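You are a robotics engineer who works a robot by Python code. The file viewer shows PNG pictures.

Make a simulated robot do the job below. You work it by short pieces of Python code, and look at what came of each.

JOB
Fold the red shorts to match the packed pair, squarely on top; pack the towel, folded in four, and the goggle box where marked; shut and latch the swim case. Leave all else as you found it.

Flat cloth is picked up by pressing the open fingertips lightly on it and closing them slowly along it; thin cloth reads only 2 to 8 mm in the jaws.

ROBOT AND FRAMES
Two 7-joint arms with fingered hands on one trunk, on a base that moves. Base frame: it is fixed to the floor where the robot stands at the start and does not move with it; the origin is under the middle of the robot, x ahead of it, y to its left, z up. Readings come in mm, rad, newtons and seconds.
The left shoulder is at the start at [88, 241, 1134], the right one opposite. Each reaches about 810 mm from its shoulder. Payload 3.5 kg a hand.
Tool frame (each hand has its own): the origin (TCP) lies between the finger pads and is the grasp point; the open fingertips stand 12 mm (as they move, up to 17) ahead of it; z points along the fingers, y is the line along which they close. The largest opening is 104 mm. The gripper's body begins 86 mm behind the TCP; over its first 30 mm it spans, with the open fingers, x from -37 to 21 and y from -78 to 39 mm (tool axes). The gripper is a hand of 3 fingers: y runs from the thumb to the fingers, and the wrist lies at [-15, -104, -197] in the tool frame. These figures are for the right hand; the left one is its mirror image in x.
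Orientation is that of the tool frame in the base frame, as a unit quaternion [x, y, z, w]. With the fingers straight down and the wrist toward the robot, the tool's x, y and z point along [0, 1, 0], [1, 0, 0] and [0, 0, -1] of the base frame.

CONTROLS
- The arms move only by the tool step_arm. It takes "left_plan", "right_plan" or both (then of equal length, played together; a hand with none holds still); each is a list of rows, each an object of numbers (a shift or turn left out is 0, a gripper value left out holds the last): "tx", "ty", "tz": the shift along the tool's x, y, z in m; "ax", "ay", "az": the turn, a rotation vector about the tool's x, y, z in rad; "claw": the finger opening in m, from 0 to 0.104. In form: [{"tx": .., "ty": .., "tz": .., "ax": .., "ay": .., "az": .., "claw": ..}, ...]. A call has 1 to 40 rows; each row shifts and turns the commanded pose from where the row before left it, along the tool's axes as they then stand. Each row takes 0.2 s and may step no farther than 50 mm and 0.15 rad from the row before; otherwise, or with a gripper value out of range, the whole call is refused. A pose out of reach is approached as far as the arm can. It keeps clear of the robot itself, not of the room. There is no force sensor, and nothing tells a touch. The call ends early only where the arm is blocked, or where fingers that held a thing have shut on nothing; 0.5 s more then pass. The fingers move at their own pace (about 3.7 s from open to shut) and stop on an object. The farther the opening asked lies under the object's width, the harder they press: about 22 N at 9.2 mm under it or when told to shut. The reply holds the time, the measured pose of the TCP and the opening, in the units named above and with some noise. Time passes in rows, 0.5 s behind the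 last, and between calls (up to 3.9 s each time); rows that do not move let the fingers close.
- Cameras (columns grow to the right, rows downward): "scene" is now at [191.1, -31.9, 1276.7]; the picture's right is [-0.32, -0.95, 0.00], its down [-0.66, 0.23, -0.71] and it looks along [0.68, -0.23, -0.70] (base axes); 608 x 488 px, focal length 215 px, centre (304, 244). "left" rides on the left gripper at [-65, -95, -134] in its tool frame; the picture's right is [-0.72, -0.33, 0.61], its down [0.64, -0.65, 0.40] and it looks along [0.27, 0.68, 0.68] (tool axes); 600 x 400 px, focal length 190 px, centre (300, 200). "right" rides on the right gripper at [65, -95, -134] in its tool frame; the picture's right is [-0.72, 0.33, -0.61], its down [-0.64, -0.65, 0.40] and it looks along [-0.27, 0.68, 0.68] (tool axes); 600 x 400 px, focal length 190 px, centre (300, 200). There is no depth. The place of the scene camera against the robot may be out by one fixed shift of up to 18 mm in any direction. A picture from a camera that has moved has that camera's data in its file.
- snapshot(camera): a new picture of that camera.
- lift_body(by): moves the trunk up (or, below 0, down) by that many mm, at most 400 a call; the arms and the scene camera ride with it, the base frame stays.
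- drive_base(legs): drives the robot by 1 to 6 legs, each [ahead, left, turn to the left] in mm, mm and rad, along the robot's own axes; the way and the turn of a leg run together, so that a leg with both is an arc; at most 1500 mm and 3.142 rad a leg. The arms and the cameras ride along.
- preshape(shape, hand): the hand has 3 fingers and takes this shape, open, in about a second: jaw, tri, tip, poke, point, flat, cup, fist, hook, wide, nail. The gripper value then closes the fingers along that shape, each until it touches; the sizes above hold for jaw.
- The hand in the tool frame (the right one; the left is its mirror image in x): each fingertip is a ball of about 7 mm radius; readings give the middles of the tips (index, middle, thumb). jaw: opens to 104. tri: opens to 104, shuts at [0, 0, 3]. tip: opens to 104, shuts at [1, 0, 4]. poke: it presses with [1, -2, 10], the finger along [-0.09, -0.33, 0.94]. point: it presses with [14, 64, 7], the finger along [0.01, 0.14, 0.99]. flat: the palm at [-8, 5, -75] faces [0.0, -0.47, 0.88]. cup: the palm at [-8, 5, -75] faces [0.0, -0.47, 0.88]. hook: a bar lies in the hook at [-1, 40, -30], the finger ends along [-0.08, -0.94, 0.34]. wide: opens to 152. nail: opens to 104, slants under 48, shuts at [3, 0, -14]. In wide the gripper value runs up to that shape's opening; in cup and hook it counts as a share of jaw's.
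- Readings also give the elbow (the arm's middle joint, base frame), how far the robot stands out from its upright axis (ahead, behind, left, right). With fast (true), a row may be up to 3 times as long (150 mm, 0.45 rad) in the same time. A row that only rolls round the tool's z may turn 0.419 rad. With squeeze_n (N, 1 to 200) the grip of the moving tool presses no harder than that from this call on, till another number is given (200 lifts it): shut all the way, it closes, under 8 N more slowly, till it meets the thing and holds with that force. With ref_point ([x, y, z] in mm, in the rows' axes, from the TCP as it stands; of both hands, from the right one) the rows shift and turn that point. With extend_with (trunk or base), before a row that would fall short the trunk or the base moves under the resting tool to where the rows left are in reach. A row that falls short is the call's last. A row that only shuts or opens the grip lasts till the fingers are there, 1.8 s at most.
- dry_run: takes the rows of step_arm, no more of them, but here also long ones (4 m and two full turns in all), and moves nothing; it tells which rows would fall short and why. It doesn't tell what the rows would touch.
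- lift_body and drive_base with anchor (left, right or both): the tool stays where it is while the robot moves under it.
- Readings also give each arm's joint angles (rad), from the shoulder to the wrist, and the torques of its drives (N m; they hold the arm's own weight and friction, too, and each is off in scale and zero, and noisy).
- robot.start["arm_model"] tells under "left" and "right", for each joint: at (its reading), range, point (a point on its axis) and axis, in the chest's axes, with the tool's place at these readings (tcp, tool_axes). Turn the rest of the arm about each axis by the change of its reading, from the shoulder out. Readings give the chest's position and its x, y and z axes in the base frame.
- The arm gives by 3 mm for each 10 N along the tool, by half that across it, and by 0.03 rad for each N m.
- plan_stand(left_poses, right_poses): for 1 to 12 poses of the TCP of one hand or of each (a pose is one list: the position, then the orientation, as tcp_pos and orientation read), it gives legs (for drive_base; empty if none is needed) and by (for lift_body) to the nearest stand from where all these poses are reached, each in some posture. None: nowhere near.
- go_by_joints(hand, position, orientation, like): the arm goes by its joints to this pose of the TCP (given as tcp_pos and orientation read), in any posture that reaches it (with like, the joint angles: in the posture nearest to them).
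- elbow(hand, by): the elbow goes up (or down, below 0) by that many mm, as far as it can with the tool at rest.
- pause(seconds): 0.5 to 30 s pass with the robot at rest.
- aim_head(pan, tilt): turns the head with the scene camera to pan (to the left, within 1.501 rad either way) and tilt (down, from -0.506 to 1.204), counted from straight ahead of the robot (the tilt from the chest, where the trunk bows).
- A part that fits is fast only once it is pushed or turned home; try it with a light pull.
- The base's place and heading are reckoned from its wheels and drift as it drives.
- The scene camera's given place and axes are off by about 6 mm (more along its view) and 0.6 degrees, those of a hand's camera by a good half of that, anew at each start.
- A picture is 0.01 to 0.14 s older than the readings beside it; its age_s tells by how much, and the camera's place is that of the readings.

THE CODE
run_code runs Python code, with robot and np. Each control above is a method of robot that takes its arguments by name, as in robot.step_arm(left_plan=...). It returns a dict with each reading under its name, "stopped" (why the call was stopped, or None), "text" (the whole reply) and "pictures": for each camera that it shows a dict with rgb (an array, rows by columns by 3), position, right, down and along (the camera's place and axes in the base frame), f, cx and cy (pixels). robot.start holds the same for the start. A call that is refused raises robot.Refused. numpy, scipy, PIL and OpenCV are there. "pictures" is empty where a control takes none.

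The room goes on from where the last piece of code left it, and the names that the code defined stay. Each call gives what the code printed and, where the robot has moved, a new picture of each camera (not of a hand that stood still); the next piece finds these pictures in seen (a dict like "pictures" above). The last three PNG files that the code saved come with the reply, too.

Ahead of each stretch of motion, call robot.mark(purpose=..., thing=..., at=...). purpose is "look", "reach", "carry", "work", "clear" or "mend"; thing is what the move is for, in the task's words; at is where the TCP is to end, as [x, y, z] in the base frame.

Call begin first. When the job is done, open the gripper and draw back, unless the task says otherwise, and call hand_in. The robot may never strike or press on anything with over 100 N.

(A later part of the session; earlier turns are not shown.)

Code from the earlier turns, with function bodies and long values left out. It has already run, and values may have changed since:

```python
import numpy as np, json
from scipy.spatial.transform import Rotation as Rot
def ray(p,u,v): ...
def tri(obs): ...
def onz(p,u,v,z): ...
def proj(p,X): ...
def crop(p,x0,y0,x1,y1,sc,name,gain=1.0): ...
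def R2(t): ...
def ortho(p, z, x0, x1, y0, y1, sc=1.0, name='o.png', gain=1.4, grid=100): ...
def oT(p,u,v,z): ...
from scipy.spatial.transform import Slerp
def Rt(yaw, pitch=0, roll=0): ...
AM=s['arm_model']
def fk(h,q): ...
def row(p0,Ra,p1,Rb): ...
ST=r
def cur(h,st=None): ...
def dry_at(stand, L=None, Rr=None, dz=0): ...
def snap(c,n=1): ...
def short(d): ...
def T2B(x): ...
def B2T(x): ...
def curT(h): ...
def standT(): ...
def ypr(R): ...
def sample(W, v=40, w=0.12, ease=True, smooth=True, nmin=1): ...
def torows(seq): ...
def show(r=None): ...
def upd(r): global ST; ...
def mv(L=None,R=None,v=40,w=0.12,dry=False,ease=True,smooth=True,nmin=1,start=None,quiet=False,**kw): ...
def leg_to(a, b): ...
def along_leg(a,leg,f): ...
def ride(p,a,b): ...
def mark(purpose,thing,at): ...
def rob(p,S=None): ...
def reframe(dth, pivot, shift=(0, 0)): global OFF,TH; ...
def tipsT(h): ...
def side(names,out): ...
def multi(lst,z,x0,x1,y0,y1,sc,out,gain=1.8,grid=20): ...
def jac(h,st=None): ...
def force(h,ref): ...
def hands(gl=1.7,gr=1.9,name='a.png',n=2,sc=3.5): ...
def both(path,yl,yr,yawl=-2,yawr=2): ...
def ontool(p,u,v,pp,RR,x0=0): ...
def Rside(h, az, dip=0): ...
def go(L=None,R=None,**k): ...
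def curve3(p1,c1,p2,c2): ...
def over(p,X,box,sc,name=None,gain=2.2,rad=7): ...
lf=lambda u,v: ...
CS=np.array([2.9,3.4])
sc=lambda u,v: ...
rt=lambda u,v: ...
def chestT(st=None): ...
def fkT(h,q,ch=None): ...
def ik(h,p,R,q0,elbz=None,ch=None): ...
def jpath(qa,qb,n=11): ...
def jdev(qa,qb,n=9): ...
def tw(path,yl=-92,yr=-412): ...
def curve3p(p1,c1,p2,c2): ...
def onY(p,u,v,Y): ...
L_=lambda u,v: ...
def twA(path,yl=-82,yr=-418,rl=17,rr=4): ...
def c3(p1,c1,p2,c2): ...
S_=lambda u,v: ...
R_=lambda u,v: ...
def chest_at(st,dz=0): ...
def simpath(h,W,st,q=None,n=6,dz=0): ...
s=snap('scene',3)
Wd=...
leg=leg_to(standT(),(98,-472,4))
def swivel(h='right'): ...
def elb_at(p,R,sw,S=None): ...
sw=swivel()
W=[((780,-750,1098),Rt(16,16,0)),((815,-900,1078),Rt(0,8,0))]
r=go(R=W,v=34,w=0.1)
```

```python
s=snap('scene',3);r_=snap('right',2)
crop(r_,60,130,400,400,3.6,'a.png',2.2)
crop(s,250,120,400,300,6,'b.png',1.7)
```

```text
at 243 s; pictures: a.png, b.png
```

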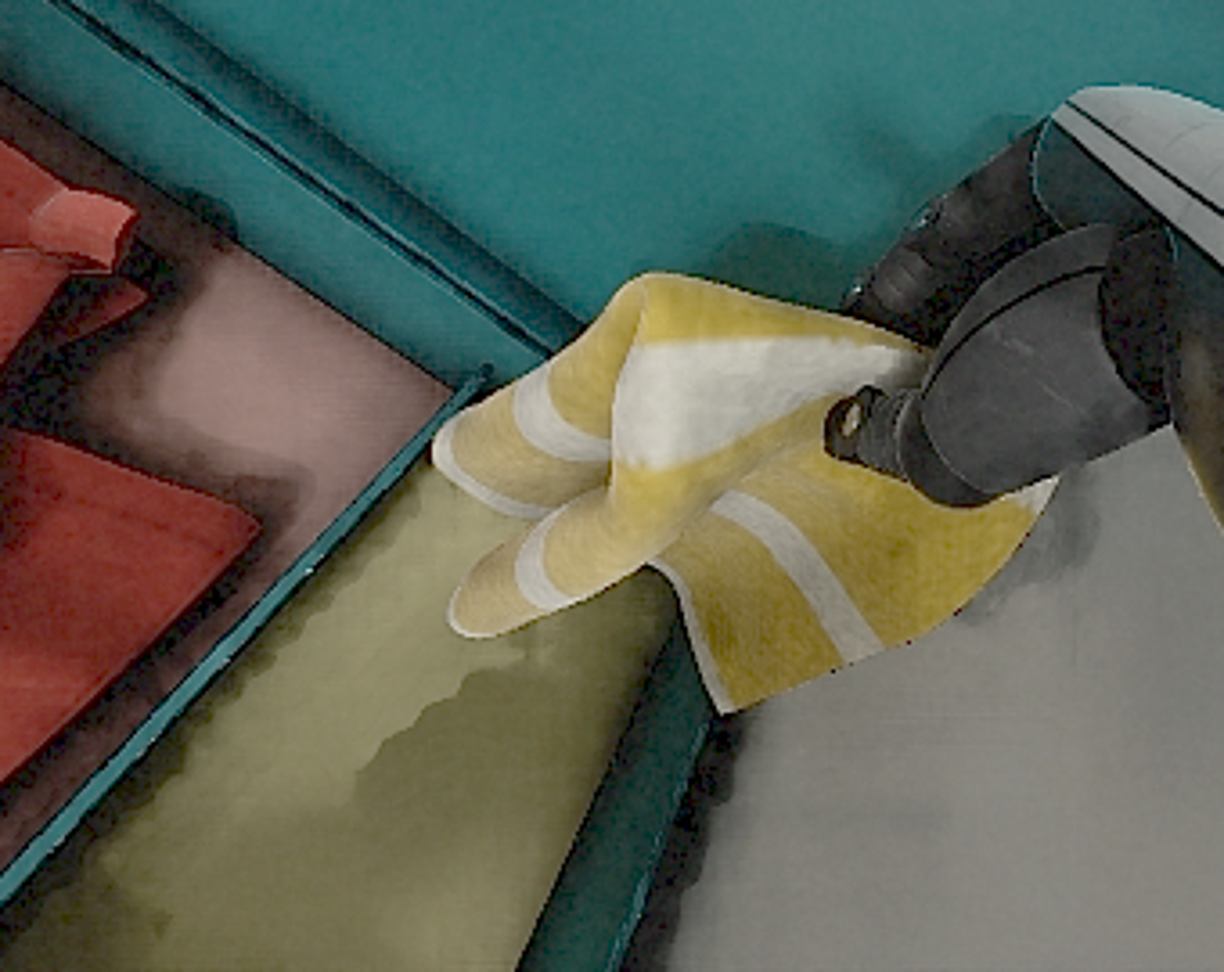

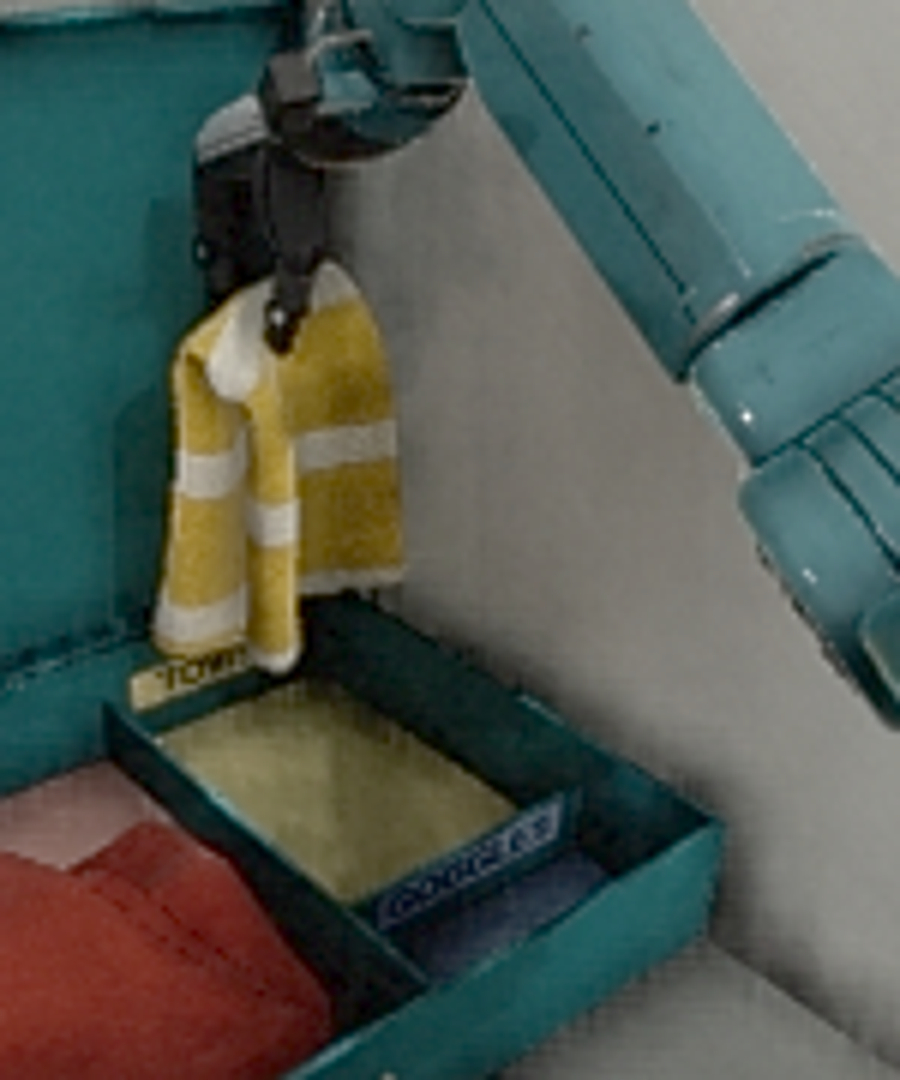

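```python
S_=lambda u,v:(s,250+u/6+CS[0],120+v/6+CS[1]);R_=lambda u,v:(r_,60+u/3.6,130+v/3.6)
for n,o in [('open corner',[S_(403,580),R_(725,712)]),('nose low T',[S_(278,672),R_(462,630)]),('nose low F',[S_(160,650),R_(435,455)]),('apex near',[S_(185,340),R_(645,275)]),
 ('s4 top edge',[S_(393,420),R_(885,650)]),('s4 low edge',[S_(397,455),R_(845,667)]),('s3 near low',[S_(240,400),R_(630,470)]),('mid low',[S_(303,592),R_(680,585)]),
 ('div back top',[S_(107,705),R_(487,370)]),('floor back L of div',[S_(108,762),R_(450,392)])]:
    x,e=tri(o);print(n,B2T(x).round(),e.round(1))
print('pad right edge',[oT(*R_(u,v),805).round() for u,v in[(680,615),(520,965)]])
print('right rim',[oT(*R_(u,v),880).round() for u,v in[(712,715),(612,965)]])
print('divider top',[oT(*R_(u,v),848).round() for u,v in[(487,370),(310,568),(10,890)]])
print('back floor',[oT(*R_(u,v),805).round() for u,v in[(450,392),(130,170)]],'back rim',[oT(*R_(u,v),880).round() for u,v in[(545,358),(60,8)]])
print('gog div',[oT(*S_(u,v),848).round() for u,v in[(350,905),(575,790)]],[oT(*S_(u,v),z).round() for u,v,z in[(107,705,848),(425,985,848),(722,825,880),(305,680,805)]])
```

```text
open corner [ 792. -992.  907.] [1. 1.]
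nose low T [ 777. -887.  891.] [0.9 0.9]
nose low F [ 818. -837.  904.] [0.8 0.8]
apex near [ 793. -846. 1086.] [2.4 2.4]
s4 top edge [ 799. -986. 1009.] [0.2 0.2]
s4 low edge [ 797. -987.  988.] [0.8 0.8]
s3 near low [ 777. -869. 1055.] [1.2 1.2]
mid low [ 831. -951.  896.] [3.5 3.5]
div back top [ 893. -833.  829.] [4.5 4.5]
floor back L of div [ 891. -826.  788.] [6. 6.]
pad right edge [array([ 855., -997.,  805.]), array([ 712., -996.,  805.])]
right rim [array([  798., -1000.,   880.]), array([ 718., -997.,  880.])]
divider top [array([ 886., -830.,  848.]), array([ 782., -831.,  848.]), array([ 687., -830.,  848.])]
back floor [array([ 887., -823.,  805.]), array([ 891., -648.,  805.])] back rim [array([ 891., -847.,  880.]), array([ 893., -616.,  880.])]
gog div [array([ 639., -830.,  848.]), array([ 635., -986.,  848.])] [array([ 863., -822.,  848.]), array([ 577., -824.,  848.]), array([ 546., -990.,  880.]), array([ 863., -973.,  805.])]
at 243 s; pictures: none, as the robot has not moved
```

```python
mark('carry','towel',(715,-908,864))
W=[((832,-896,1052),Rt(0,10,0)),((841,-903,1028),Rt(0,11,0)),((843,-903,1002),Rt(0,12,0))]
r=go(R=W,v=18)
s=snap('scene',2);r_=snap('right',1)
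crop(r_,60,130,400,400,3.6,'a.png',2.2)
crop(s,250,140,400,300,6,'b.png',1.7)
```

```text
["right joints allow a turn about the tool's z of: [1.396, -0.349]"]
left [ 619.2 -134.6  985.3] ypr [ 6.8 11.9 17.1] w 23.1 elb [ 321.4   32.1 1181. ] q [2.093, 1.04, -1.881, 2.196, 0.785, -1.426, 1.225]
right [ 842.9 -903.3 1002.1] ypr [ 0.  12.1  0.1] w 6.2 elb [ 439.6 -885.3 1075. ] q [1.401, 0.752, -0.513, 0.951, 0.867, -1.147, -0.044]
t 245.0 stand [  96.  -472.7    4. ] chest [407.4, -261.1, 1136.1] [0.1438, 0.1245, 0.9817] out [760.0, 240.0, 550.0, 530.0]
at 245 s; pictures: scene, right, a.png, b.png
```

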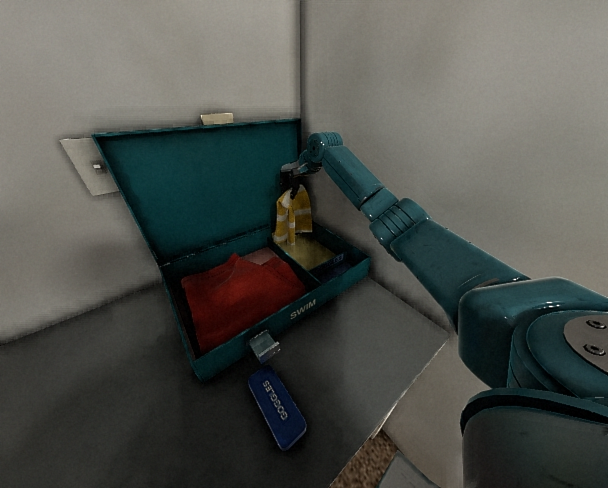

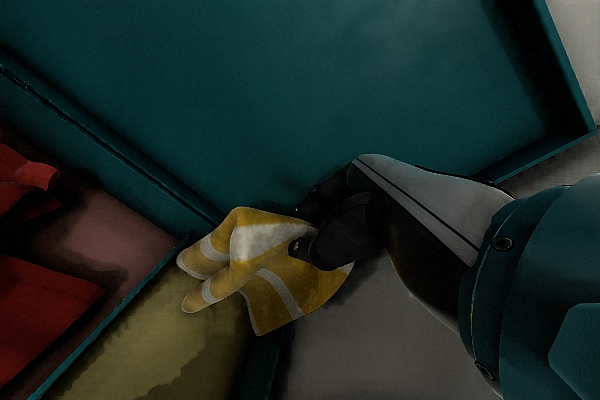

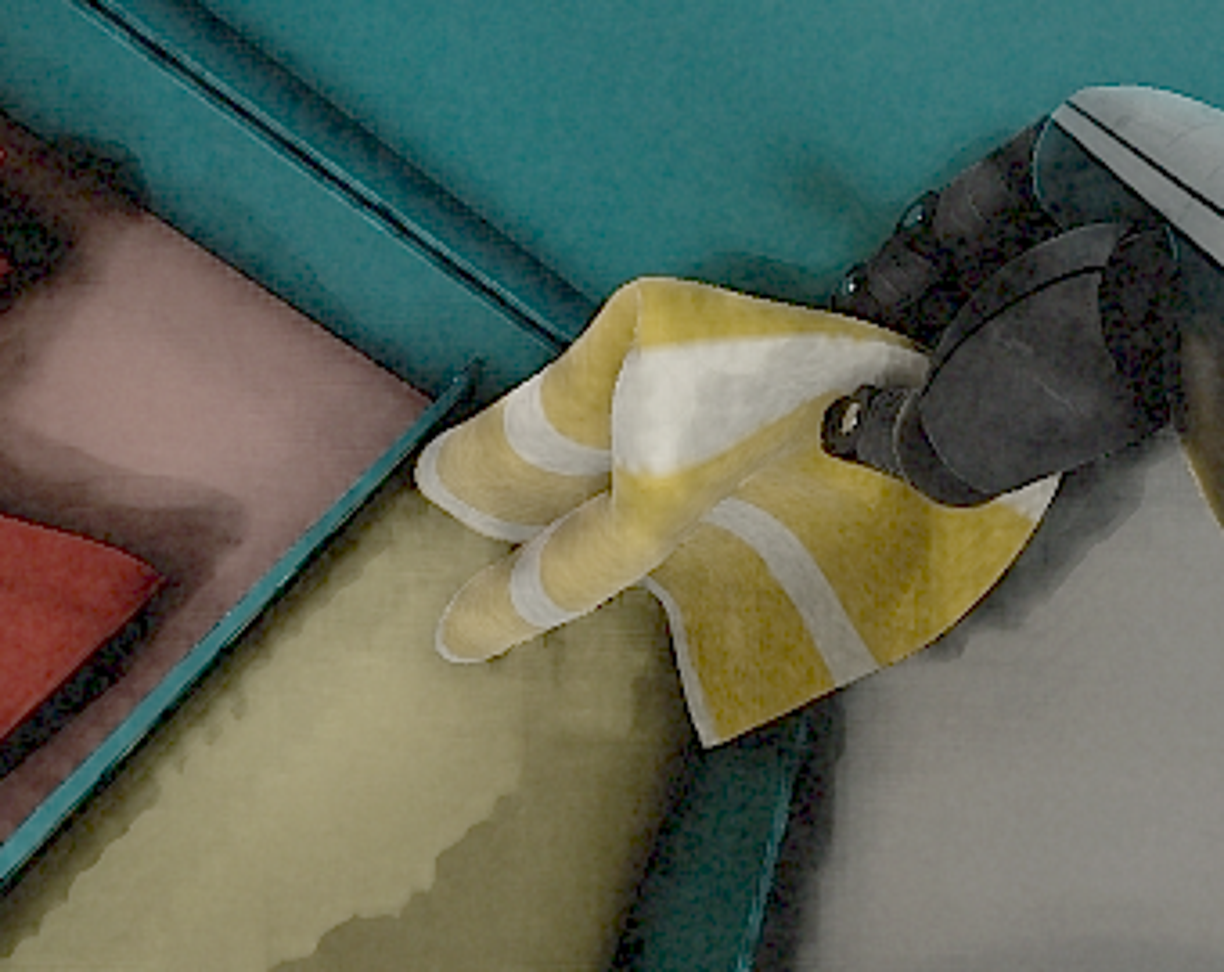

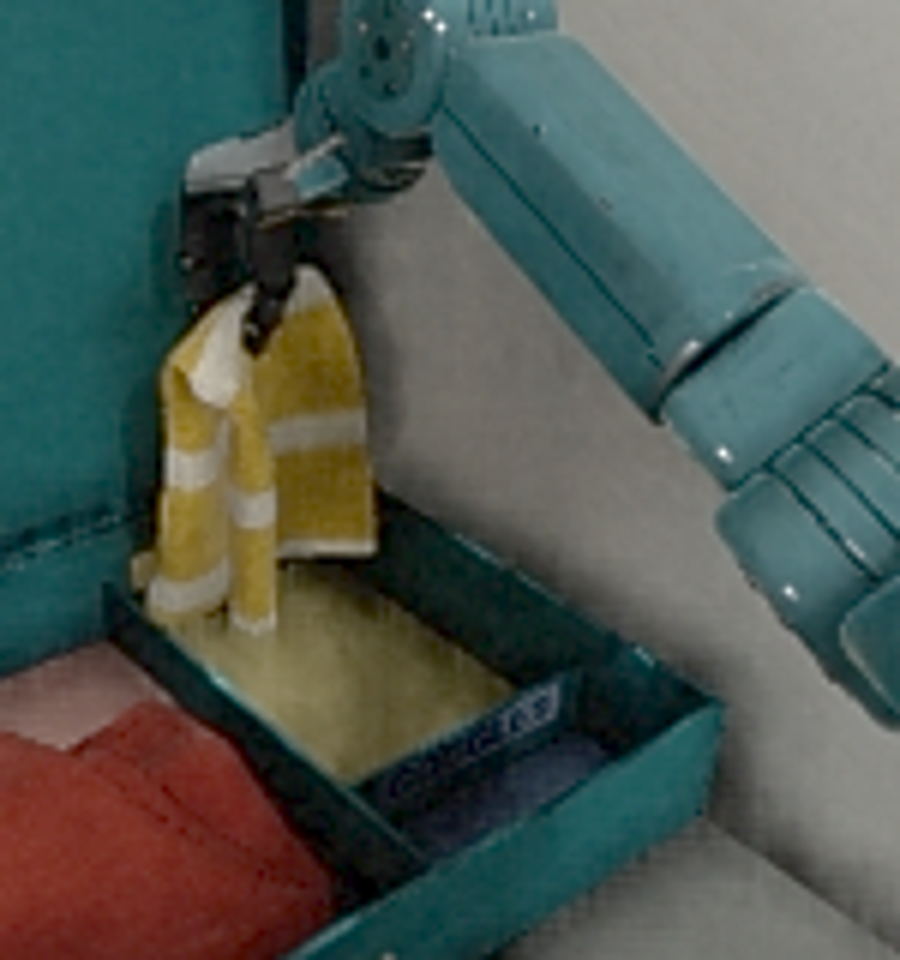

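```python
W=[((808,-904,987),Rt(0,17,0)),((772,-906,958),Rt(0,24,0))]
r=go(R=W,v=28,ease=False)
s=snap('scene',2);r_=snap('right',1)
crop(r_,60,130,400,400,3.6,'a.png',2.2)
crop(s,250,160,400,300,7,'b.png',1.7)
```

```text
["right joints allow a turn about the tool's z of: [2.618, -1.396]"]
left [ 619.3 -134.4  985.2] ypr [ 6.8 11.9 17.1] w 23.1 elb [ 321.4   32.1 1181. ] q [2.094, 1.042, -1.881, 2.196, 0.787, -1.426, 1.225]
right [ 772.4 -905.1  958.4] ypr [-0.3 23.8 -0.1] w 4.4 elb [ 329.5 -960.1 1025. ] q [0.81, 1.086, -0.356, 1.58, 0.866, -0.845, 0.326]
t 248.1 stand [  96.1 -472.6    4. ] chest [407.6, -260.8, 1135.5] [0.1443, 0.1251, 0.9816] out [680.0, 240.0, 550.0, 570.0]
at 248 s; pictures: scene, right, a.png, b.png
```

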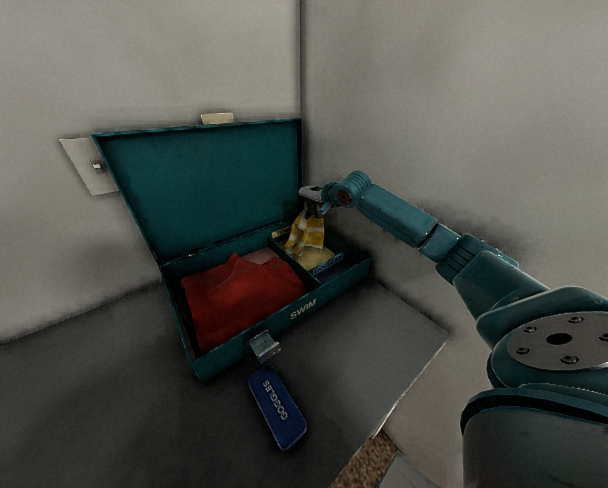

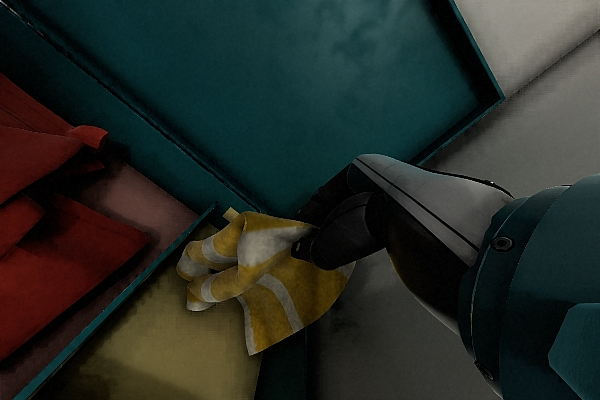

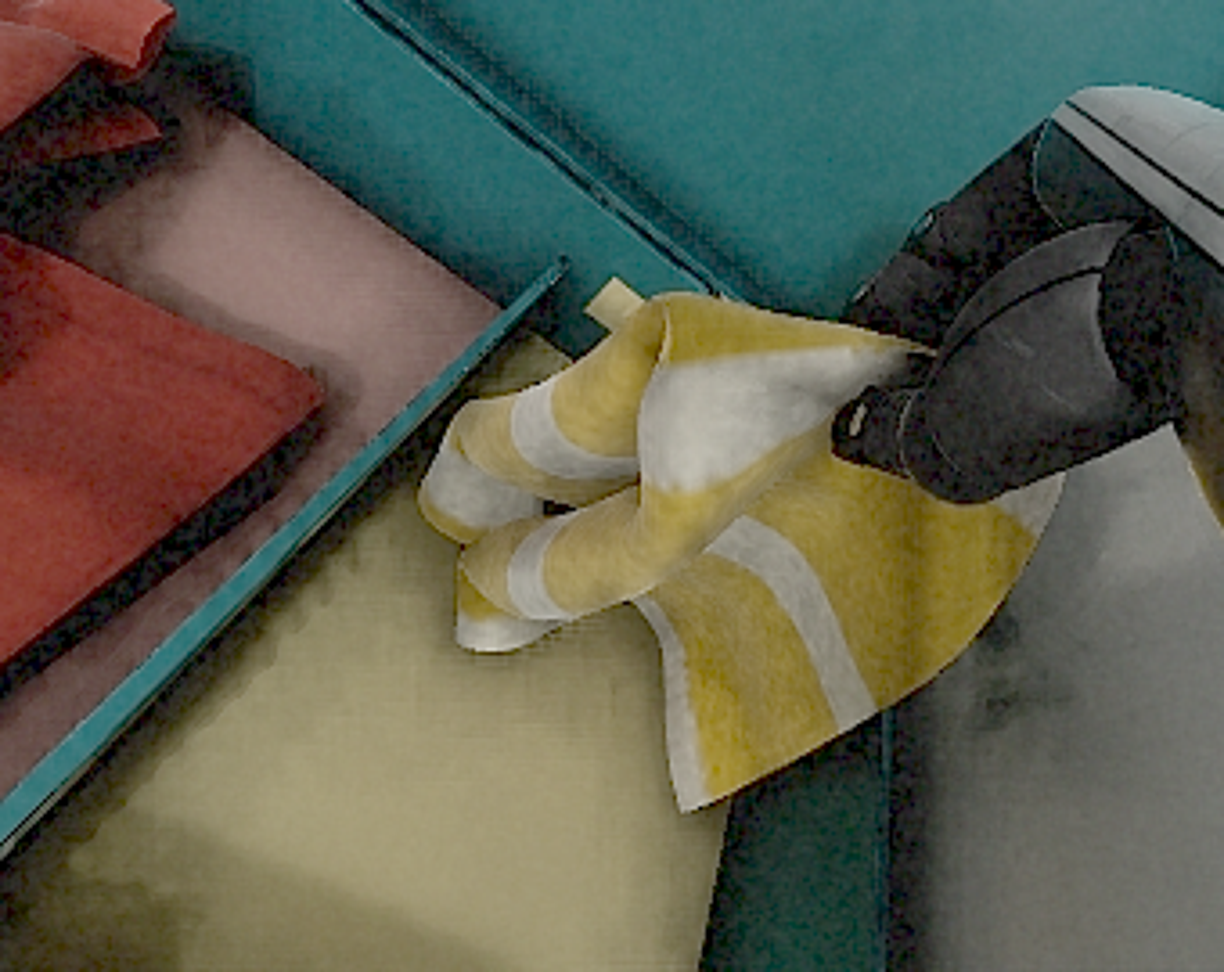

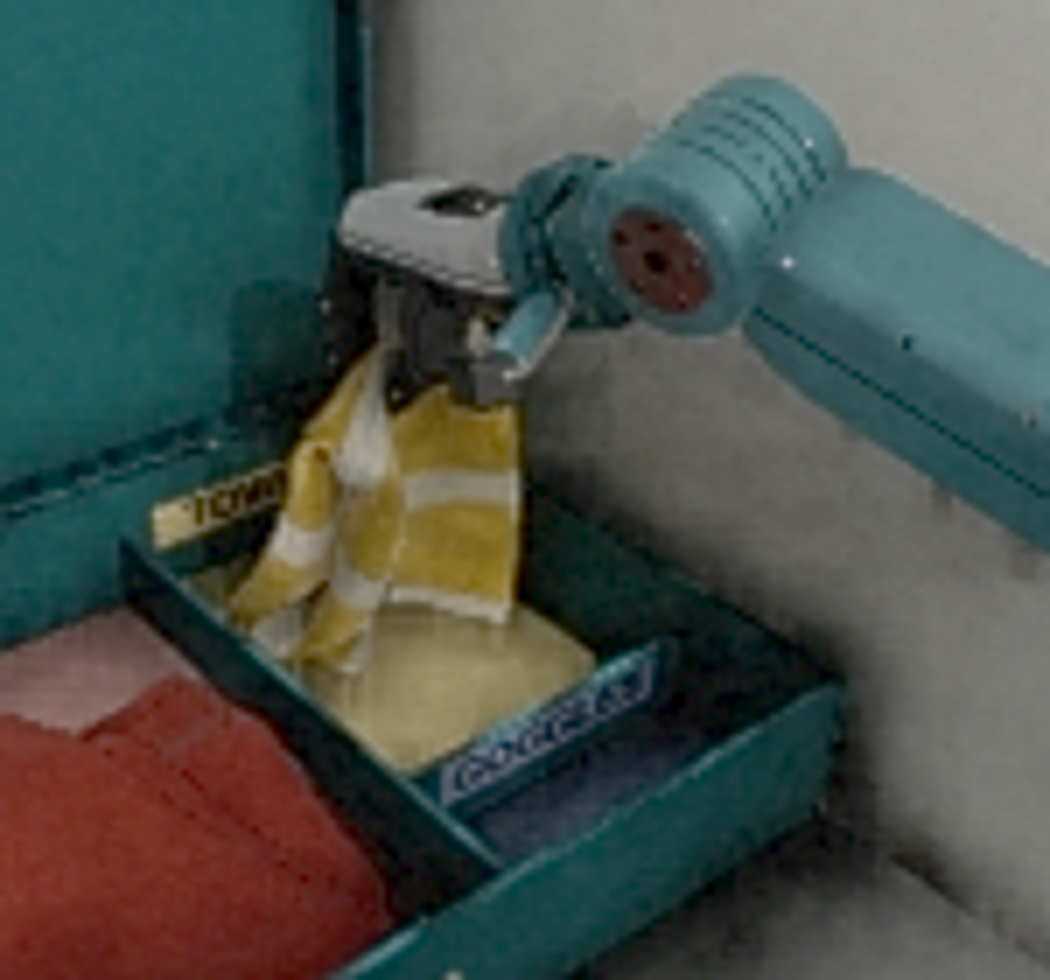

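```python
crop(s,400,200,608,380,5,'a.png',1.7)
before=dict(ST);print(ST['right_joint torques'],swivel()[0])
mark('mend','towel',(700,-903,1010))
r=upd(robot.elbow(hand='right',by=-80));show(r);print(ST['right_joint torques'],swivel()[0])
print(robot.dry_run(right_plan=[{'tz':-0.03}])['text'])
```

```text
[12.32, 9.61, 7.85, 3.31, -0.3, 1.1, 0.1] 24.455656559495488
left [ 619.4 -134.5  984.8] ypr [ 6.8 12.  17.2] w 23.1 elb [ 322.2   31.5 1181. ] q [2.093, 1.04, -1.881, 2.196, 0.785, -1.426, 1.225]
right [ 771.7 -905.2  957.8] ypr [-0.1 23.7 -0.2] w 4.4 elb [ 363.  -883.9  946. ] q [0.744, 0.66, 0.162, 1.58, 0.651, -1.168, -0.072]
t 249.8 stand [  96.  -472.7    4. ] chest [407.6, -260.8, 1135.7] [0.1442, 0.125, 0.9816] out [680.0, 240.0, 550.0, 520.0]
[14.66, 8.23, 3.55, 5.85, 0.07, 1.0, 0.1] 57.45757543758081
every row is in reach
right fingertips at the last pose, as now bent (base frame): [[1148.0, -249.0, 986.0], [1163.0, -255.0, 987.0], [1145.0, -267.0, 982.0]]
at 250 s; pictures: scene, a.png
```

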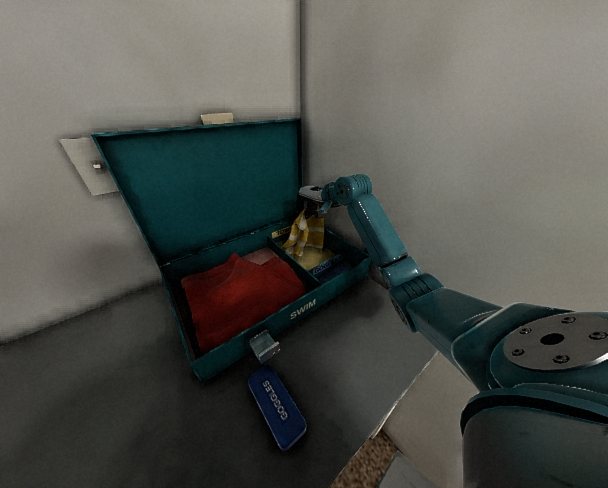

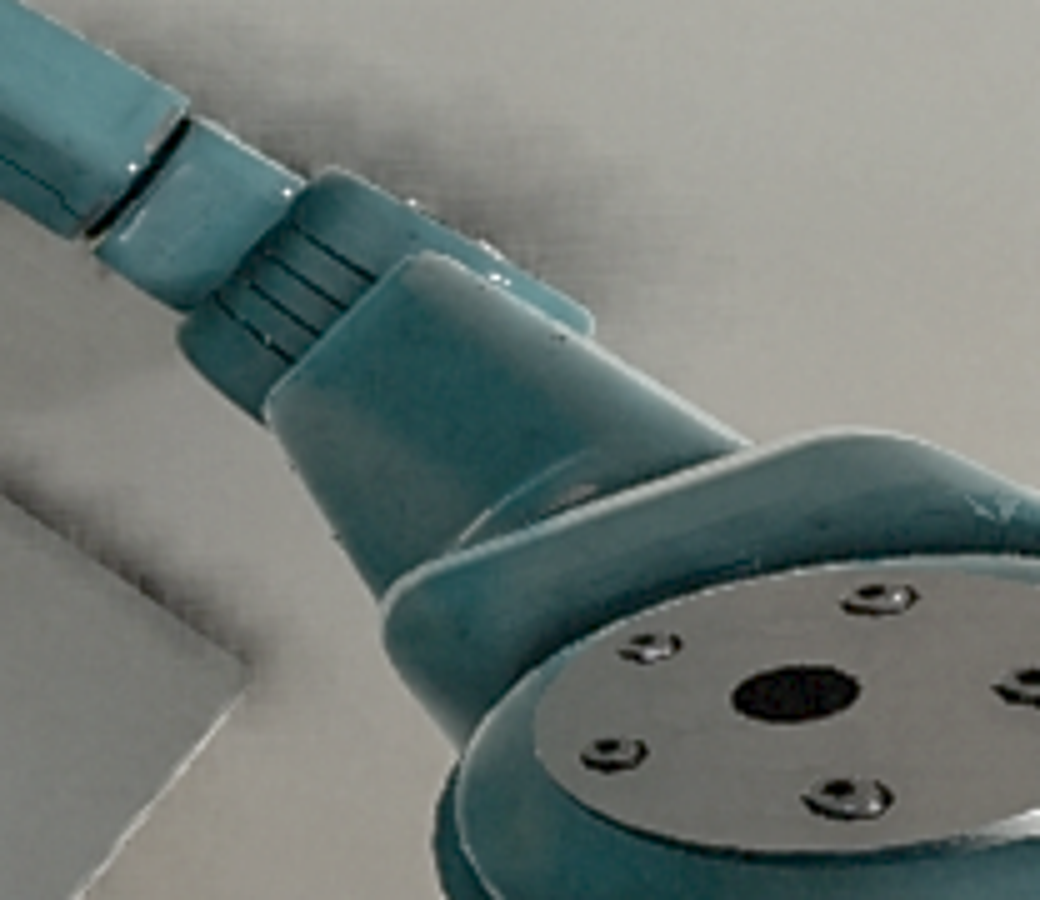

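```python
def J6(h,q,ch=None):
    p,R,_=fk(h,q);M=np.zeros((6,7))
    for i in range(7):
        d=np.zeros(7);d[i]=1e-5;p2,R2_,_=fk(h,q+d);M[:3,i]=(p2-p)/1e-5/1000;M[3:,i]=Rot.from_matrix(R2_@R.T).as_rotvec()/1e-5
    return M
def track(h,q0,p1,R1,n=12,Wt=np.ones(7),k=0,qr=None):
    q=q0.copy();p0,Ra,_=fk(h,q);sl=Slerp([0,1],Rot.from_matrix([Ra,R1]))
    for t in np.linspace(0,1,n+1)[1:]:
        for it in range(3):
            p,R,_=fk(h,q);e=np.r_[(p0+(p1-p0)*t-p)/1000,Rot.from_matrix(sl(t).as_matrix()@R.T).as_rotvec()]
            M=J6(h,q);Wi=np.diag(1/Wt);P=Wi@M.T@np.linalg.inv(M@Wi@M.T+1e-7*np.eye(6));dq=P@e
            if it==0 and k: dq+=k/n*(np.eye(7)-P@M)@(qr-q)
            q=q+dq
    return q
TR=[((1.503,-0.108,-0.82,1.096,1.304,-1.534,-0.578),(1.276,0.613,-0.531,1.761,1.002,-1.176,0.166)),
((1.276,0.613,-0.532,1.761,1.002,-1.178,0.166),(1.581,0.766,-0.548,0.976,0.871,-1.389,-0.021)),
((1.581,0.766,-0.548,0.976,0.871,-1.389,-0.021),(1.401,0.752,-0.513,0.951,0.867,-1.147,-0.044)),
((1.401,0.752,-0.513,0.951,0.867,-1.147,-0.044),(0.81,1.086,-0.356,1.58,0.866,-0.845,0.326)),
((1.396,0.236,-1.033,1.311,0.862,-1.573,0.796),(1.307,-0.033,-1.141,1.016,1.374,-1.173,-0.75)),
((1.347,-0.016,-1.175,1.038,1.435,-1.166,-0.735),(1.627,-0.024,-1.072,1.091,1.55,-1.379,-0.555)),
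((0.97,0.468,-1.382,1.824,-0.518,-1.185,1.564),(1.518,0.361,-0.995,1.936,0.501,-1.679,1.091))]
for a,b in TR:
    a=np.array(a);b=np.array(b);p1,R1,Jb=fk('right',b);q=track('right',a,p1,R1);print((q-b).round(2),(fk('right',q)[2][3]-Jb[3]).round())
print(np.array(AM['right']['axis']).round(2),np.array(AM['right']['point']).round(),AM['right']['at'])
```

```text
[-0.1 -0.1  0.1 -0.  -0.1 -0.1 -0.1] [  8.  20. -16.]
[ 0.  0. -0.  0.  0.  0.  0.] [-1. -1.  1.]
[ 0.  0. -0.  0.  0.  0.  0.] [-1. -1.  1.]
[-0. -0.  0. -0. -0. -0. -0.] [ 3.  3. -6.]
[-0. -0.  0. -0. -0. -0. -0.] [-1.  2. -4.]
[-0. -0.  0. -0. -0. -0. -0.] [ 0.  1. -1.]
[-0. -0.  0. -0. -0. -0. -0.] [ 0.  1. -2.]
[[ 0.  -1.   0. ]
 [-0.8  0.  -0.6]
 [ 0.4 -0.7 -0.6]
 [-0.4 -0.7  0.6]
 [ 0.2  0.6  0.8]
 [ 0.4 -0.8  0.5]
 [ 0.7 -0.  -0.7]] [[  20. -174.    0.]
 [  20. -240.    0.]
 [  54. -308.  -50.]
 [ 156. -464. -152.]
 [ 199. -424.  -79.]
 [ 235. -310.   68.]
 [ 276. -310.   31.]] [0.58887, 0.83723, -0.00209, 2.50891, 0.89204, -1.9621, 0.70581]
at 250 s; pictures: none, as the robot has not moved
```

```python
def simT(h,W,q=None,ch=None,n=6,pr=True):
    c,Cm=ch or chestT();q=np.array(ST[h+'_joint angles']) if q is None else q.copy()
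    for p,R,*_ in W:
        p1=Cm.T@(np.array(p,float)-c);R1=Cm.T@R;q=track(h,q,p1,R1,n=n)
        pp,RR,J=fkT(h,q,(c,Cm))
        if pr: print(h[0],np.round(p),q.round(2),'err',round(np.linalg.norm(pp-p)),'elb',J[3].round(),'wr',J[5].round())
    return q
def swing(h,q,by,ch=None):
    ch=ch or chestT();p,R,J=fkT(h,q,ch);q1=q.copy()
    for b in np.linspace(0,by,8)[1:]: q1,e=ik(h,p,R,q1,elbz=J[3][2]+b,ch=ch)
    return q1
W=[((748,-903,998),Rt(0,8,0)),((710,-902,1004),Rt(0,-8,0)),((712,-902,983),Rt(0,-9,0)),((738,-903,948),Rt(0,-10,0)),((770,-905,905),Rt(0,-10,0)),((795,-906,868),Rt(0,-8,0))]
q=simT('right',W);mv(R=W,dry=True,v=25)
G=[((800,-900,930),Rt(0,5,0)),((680,-800,960),Rt(30,5,0)),((470,-620,930),Rt(80,0,0)),((440,-584,816),Rt(90,0,0)),((470,-620,960),Rt(80,0,0)),((610,-915,940),Rt(0,0,0)),((610,-915,825),Rt(0,0,0))]
simT('right',G,q=q);
```

```text
r [ 748 -903  998] [ 1.   0.7  0.   1.5  0.7 -1.6 -0. ] err 0 elb [ 402. -894. 1002.] wr [ 617. -918. 1179.]
r [ 710 -902 1004] [ 1.2  0.8 -0.1  1.4  0.7 -1.8 -0. ] err 0 elb [ 420. -894. 1035.] wr [ 634. -917. 1214.]
r [ 712 -902  983] [ 1.1  0.7 -0.1  1.4  0.7 -1.8 -0. ] err 0 elb [ 417. -893. 1027.] wr [ 640. -917. 1194.]
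r [ 738 -903  948] [ 1.2  0.7 -0.1  1.2  0.7 -1.7 -0.1] err 0 elb [ 427. -880. 1026.] wr [ 669. -918. 1160.]
r [ 770 -905  905] [ 1.2  0.6 -0.2  0.9  0.6 -1.5 -0.1] err 0 elb [ 442. -862. 1030.] wr [ 701. -920. 1117.]
r [ 795 -906  868] [ 1.3  0.6 -0.2  0.7  0.6 -1.3 -0.2] err 0 elb [ 453. -847. 1034.] wr [ 719. -921. 1078.]
13 rows: every row is in reach
r [ 800 -900  930] [ 1.1  0.6 -0.1  1.1  0.6 -1.3 -0.1] err 0 elb [ 426. -869. 1007.] wr [ 679. -915. 1117.]
r [ 680 -800  960] [ 0.8  0.7  0.   1.8  1.  -1.6 -0.2] err 0 elb [ 370. -897.  967.] wr [ 582. -874. 1147.]
r [ 470 -620  930] [ 0.6  0.6 -0.1  2.4  1.4 -1.9 -0.3] err 0 elb [ 346. -865.  917.] wr [ 467. -725. 1127.]
r [ 440 -584  816] [ 0.3  0.6 -0.3  2.3  1.1 -1.6 -0.6] err 0 elb [ 275. -853.  877.] wr [ 455. -688. 1013.]
r [ 470 -620  960] [ 0.7  0.6 -0.1  2.4  1.5 -1.9 -0.2] err 0 elb [ 370. -858.  930.] wr [ 467. -725. 1157.]
r [ 610 -915  940] [ 0.5  0.8  0.4  1.9  0.9 -1.7  0.1] err 0 elb [ 295. -932.  953.] wr [ 506. -930. 1137.]
r [ 610 -915  825] [ 0.2  0.7  0.4  1.9  0.7 -1.4 -0. ] err 0 elb [ 253. -901.  905.] wr [ 506. -930. 1022.]
at 250 s; pictures: scene
```

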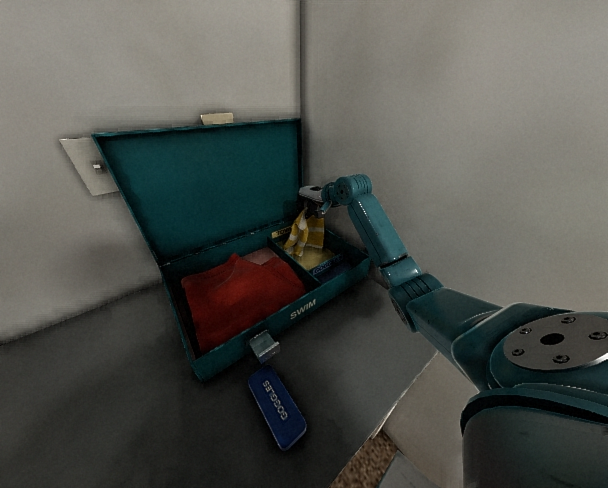

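```python
r=go(R=W[:2],v=22,w=0.1)
s=snap('scene',2);r_=snap('right',1)
crop(r_,60,130,400,400,3.6,'a.png',2.2)
crop(s,250,160,400,300,7,'b.png',1.7)
```

```text
["right joints allow a turn about the tool's z of: [1.92, -1.047]"]
left [ 619.2 -134.7  985.3] ypr [ 6.8 12.  17.2] w 23.1 elb [ 321.3   32.  1181. ] q [2.093, 1.04, -1.881, 2.196, 0.785, -1.426, 1.225]
right [ 710.2 -902.8 1004.6] ypr [ 0.1 -8.1  0.1] w 3.5 elb [ 420.2 -894.4 1037. ] q [1.197, 0.75, -0.112, 1.354, 0.702, -1.836, -0.017]
t 252.0 stand [  96.  -472.7    4. ] chest [407.5, -261.0, 1135.8] [0.144, 0.1248, 0.9817] out [640.0, 240.0, 550.0, 530.0]
at 252 s; pictures: scene, right, a.png, b.png
```

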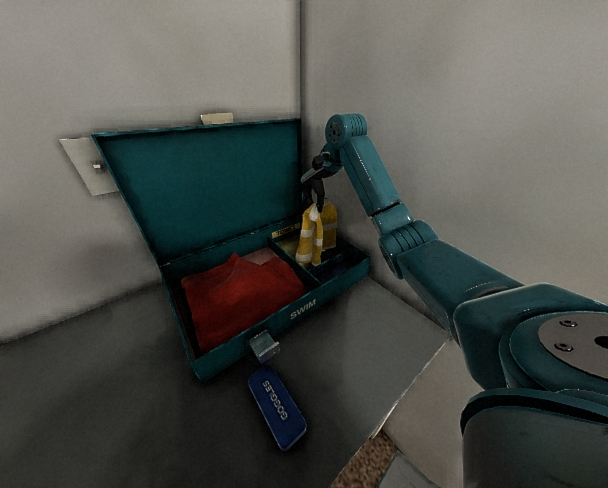

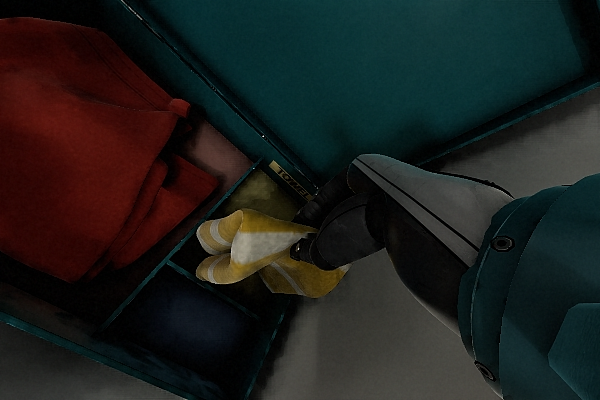

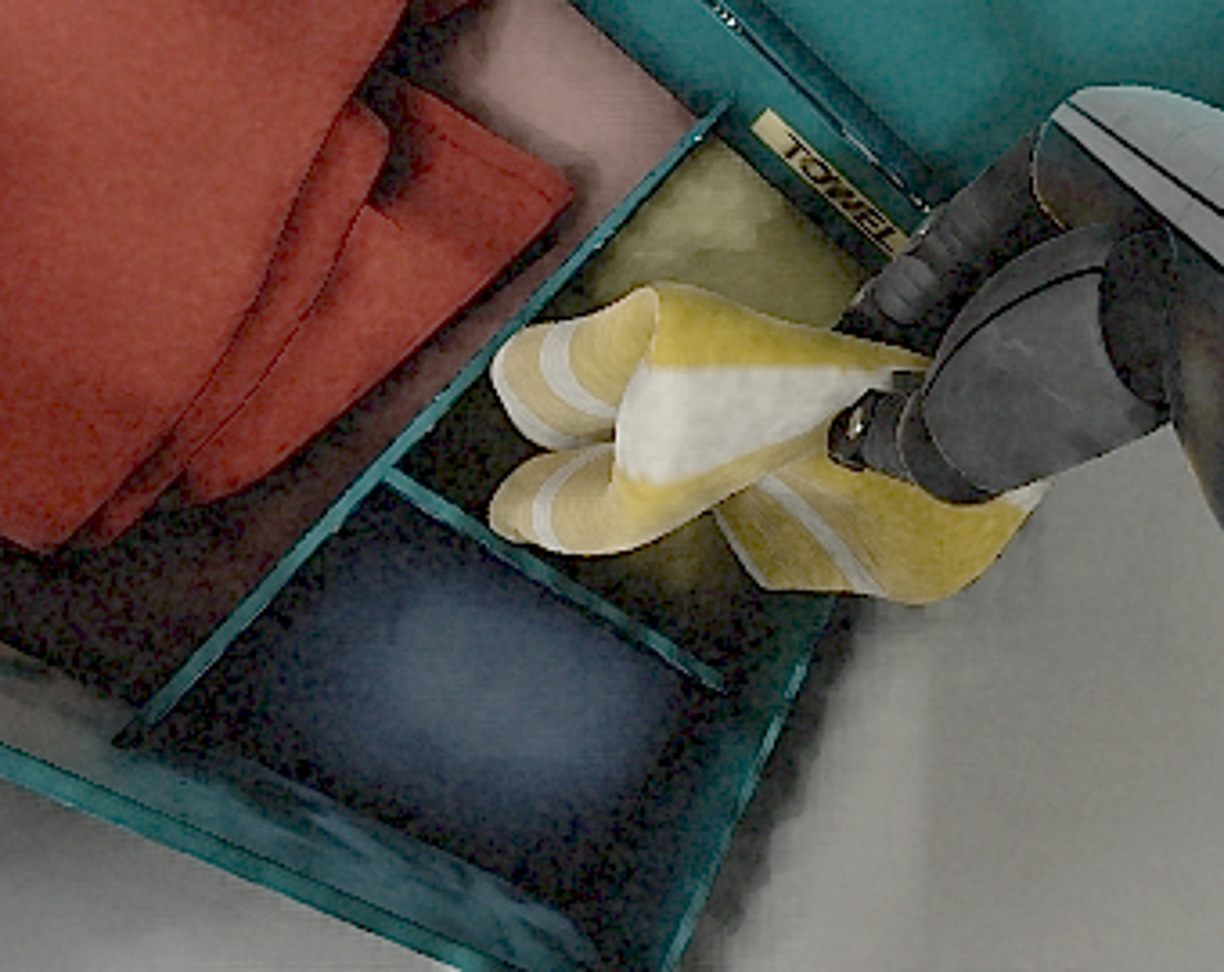

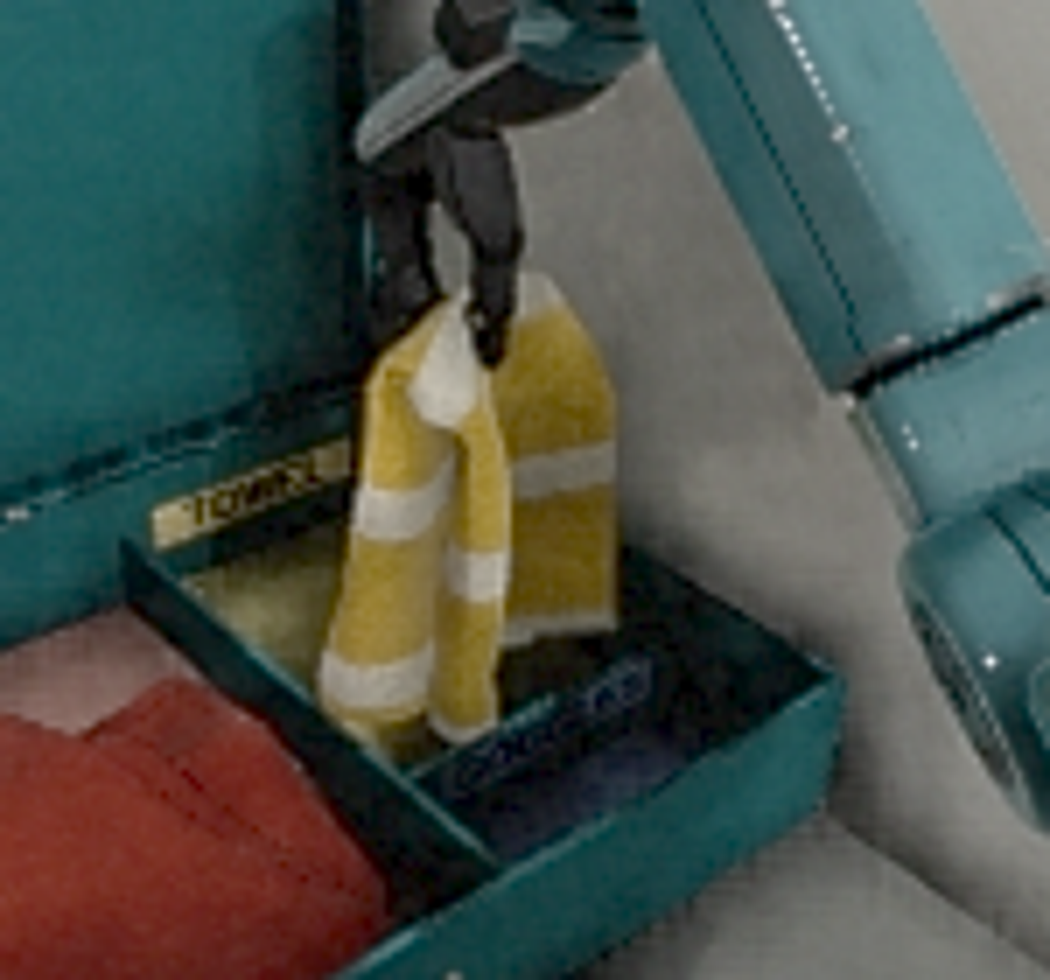

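```python
S_=lambda u,v:(s,250+u/7+CS[0],160+v/7+CS[1]);R_=lambda u,v:(r_,60+u/3.6,130+v/3.6)
for n,o in [('open corner',[S_(617,628),R_(765,588)]),('nose low T',[S_(455,742),R_(492,520)]),('nose low F',[S_(330,715),R_(492,370)]),('apex near',[S_(372,375),R_(655,287)]),
 ('s4 top edge',[S_(615,440),R_(885,597)]),('s4 low edge',[S_(616,478),R_(855,593)]),('s3 near low',[S_(450,428),R_(635,485)]),('mid low',[S_(503,643),R_(712,512)]),('apex far',[S_(535,275),R_(1048,480)]),
 ('div junction',[S_(410,778),R_(388,472)]),('div right',[S_(665,640),R_(720,685)])]:
    x,e=tri(o);print(n,B2T(x).round(),e.round(1))
print([oT(*R_(u,v),848).round() for u,v in[(388,472),(720,685),(120,742),(725,103)]])
```

```text
open corner [  692. -1007.   809.] [4.7 4.7]
nose low T [ 657. -872.  830.] [0.6 0.6]
nose low F [ 701. -835.  836.] [0.3 0.3]
apex near [ 697. -852. 1008.] [1.6 1.6]
s4 top edge [ 693. -993.  927.] [2.1 2.1]
s4 low edge [ 693. -995.  905.] [3.1 3.1]
s3 near low [ 668. -874.  989.] [2.9 2.9]
mid low [ 711. -954.  815.] [2.9 2.9]
apex far [ 728. -974. 1005.] [2.5 2.5]
div junction [ 649. -834.  837.] [3.7 3.7]
div right [ 648. -994.  836.] [2.5 2.5]
[array([ 651., -832.,  848.]), array([ 648., -985.,  848.]), array([ 564., -828.,  848.]), array([ 878., -832.,  848.])]
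at 252 s; pictures: none, as the robot has not moved
```

```python
mark('carry','towel',(795,-905,868))
r=go(R=[((722,-902,982),Rt(0,-10,0)),((748,-903,940),Rt(0,-11,0))],v=20)
s=snap('scene',2);r_=snap('right',1)
crop(r_,60,130,400,400,3.6,'a.png',2.2)
crop(s,250,160,400,300,7,'b.png',1.7)
```

```text
["right joints allow a turn about the tool's z of: [1.571, -0.524]"]
left [ 619.2 -134.6  985.3] ypr [ 6.8 11.9 17.1] w 23.1 elb [ 321.3   32.  1181. ] q [2.093, 1.04, -1.881, 2.196, 0.785, -1.426, 1.225]
right [ 748.  -902.3  940.3] ypr [  0.2 -10.9  -0. ] w 3.5 elb [ 434.4 -873.9 1032. ] q [1.22, 0.672, -0.187, 1.096, 0.635, -1.653, -0.099]
t 254.2 stand [  96.  -472.7    4. ] chest [407.4, -261.0, 1135.8] [0.144, 0.1248, 0.9817] out [680.0, 240.0, 550.0, 530.0]
at 254 s; pictures: scene, right, a.png, b.png
```

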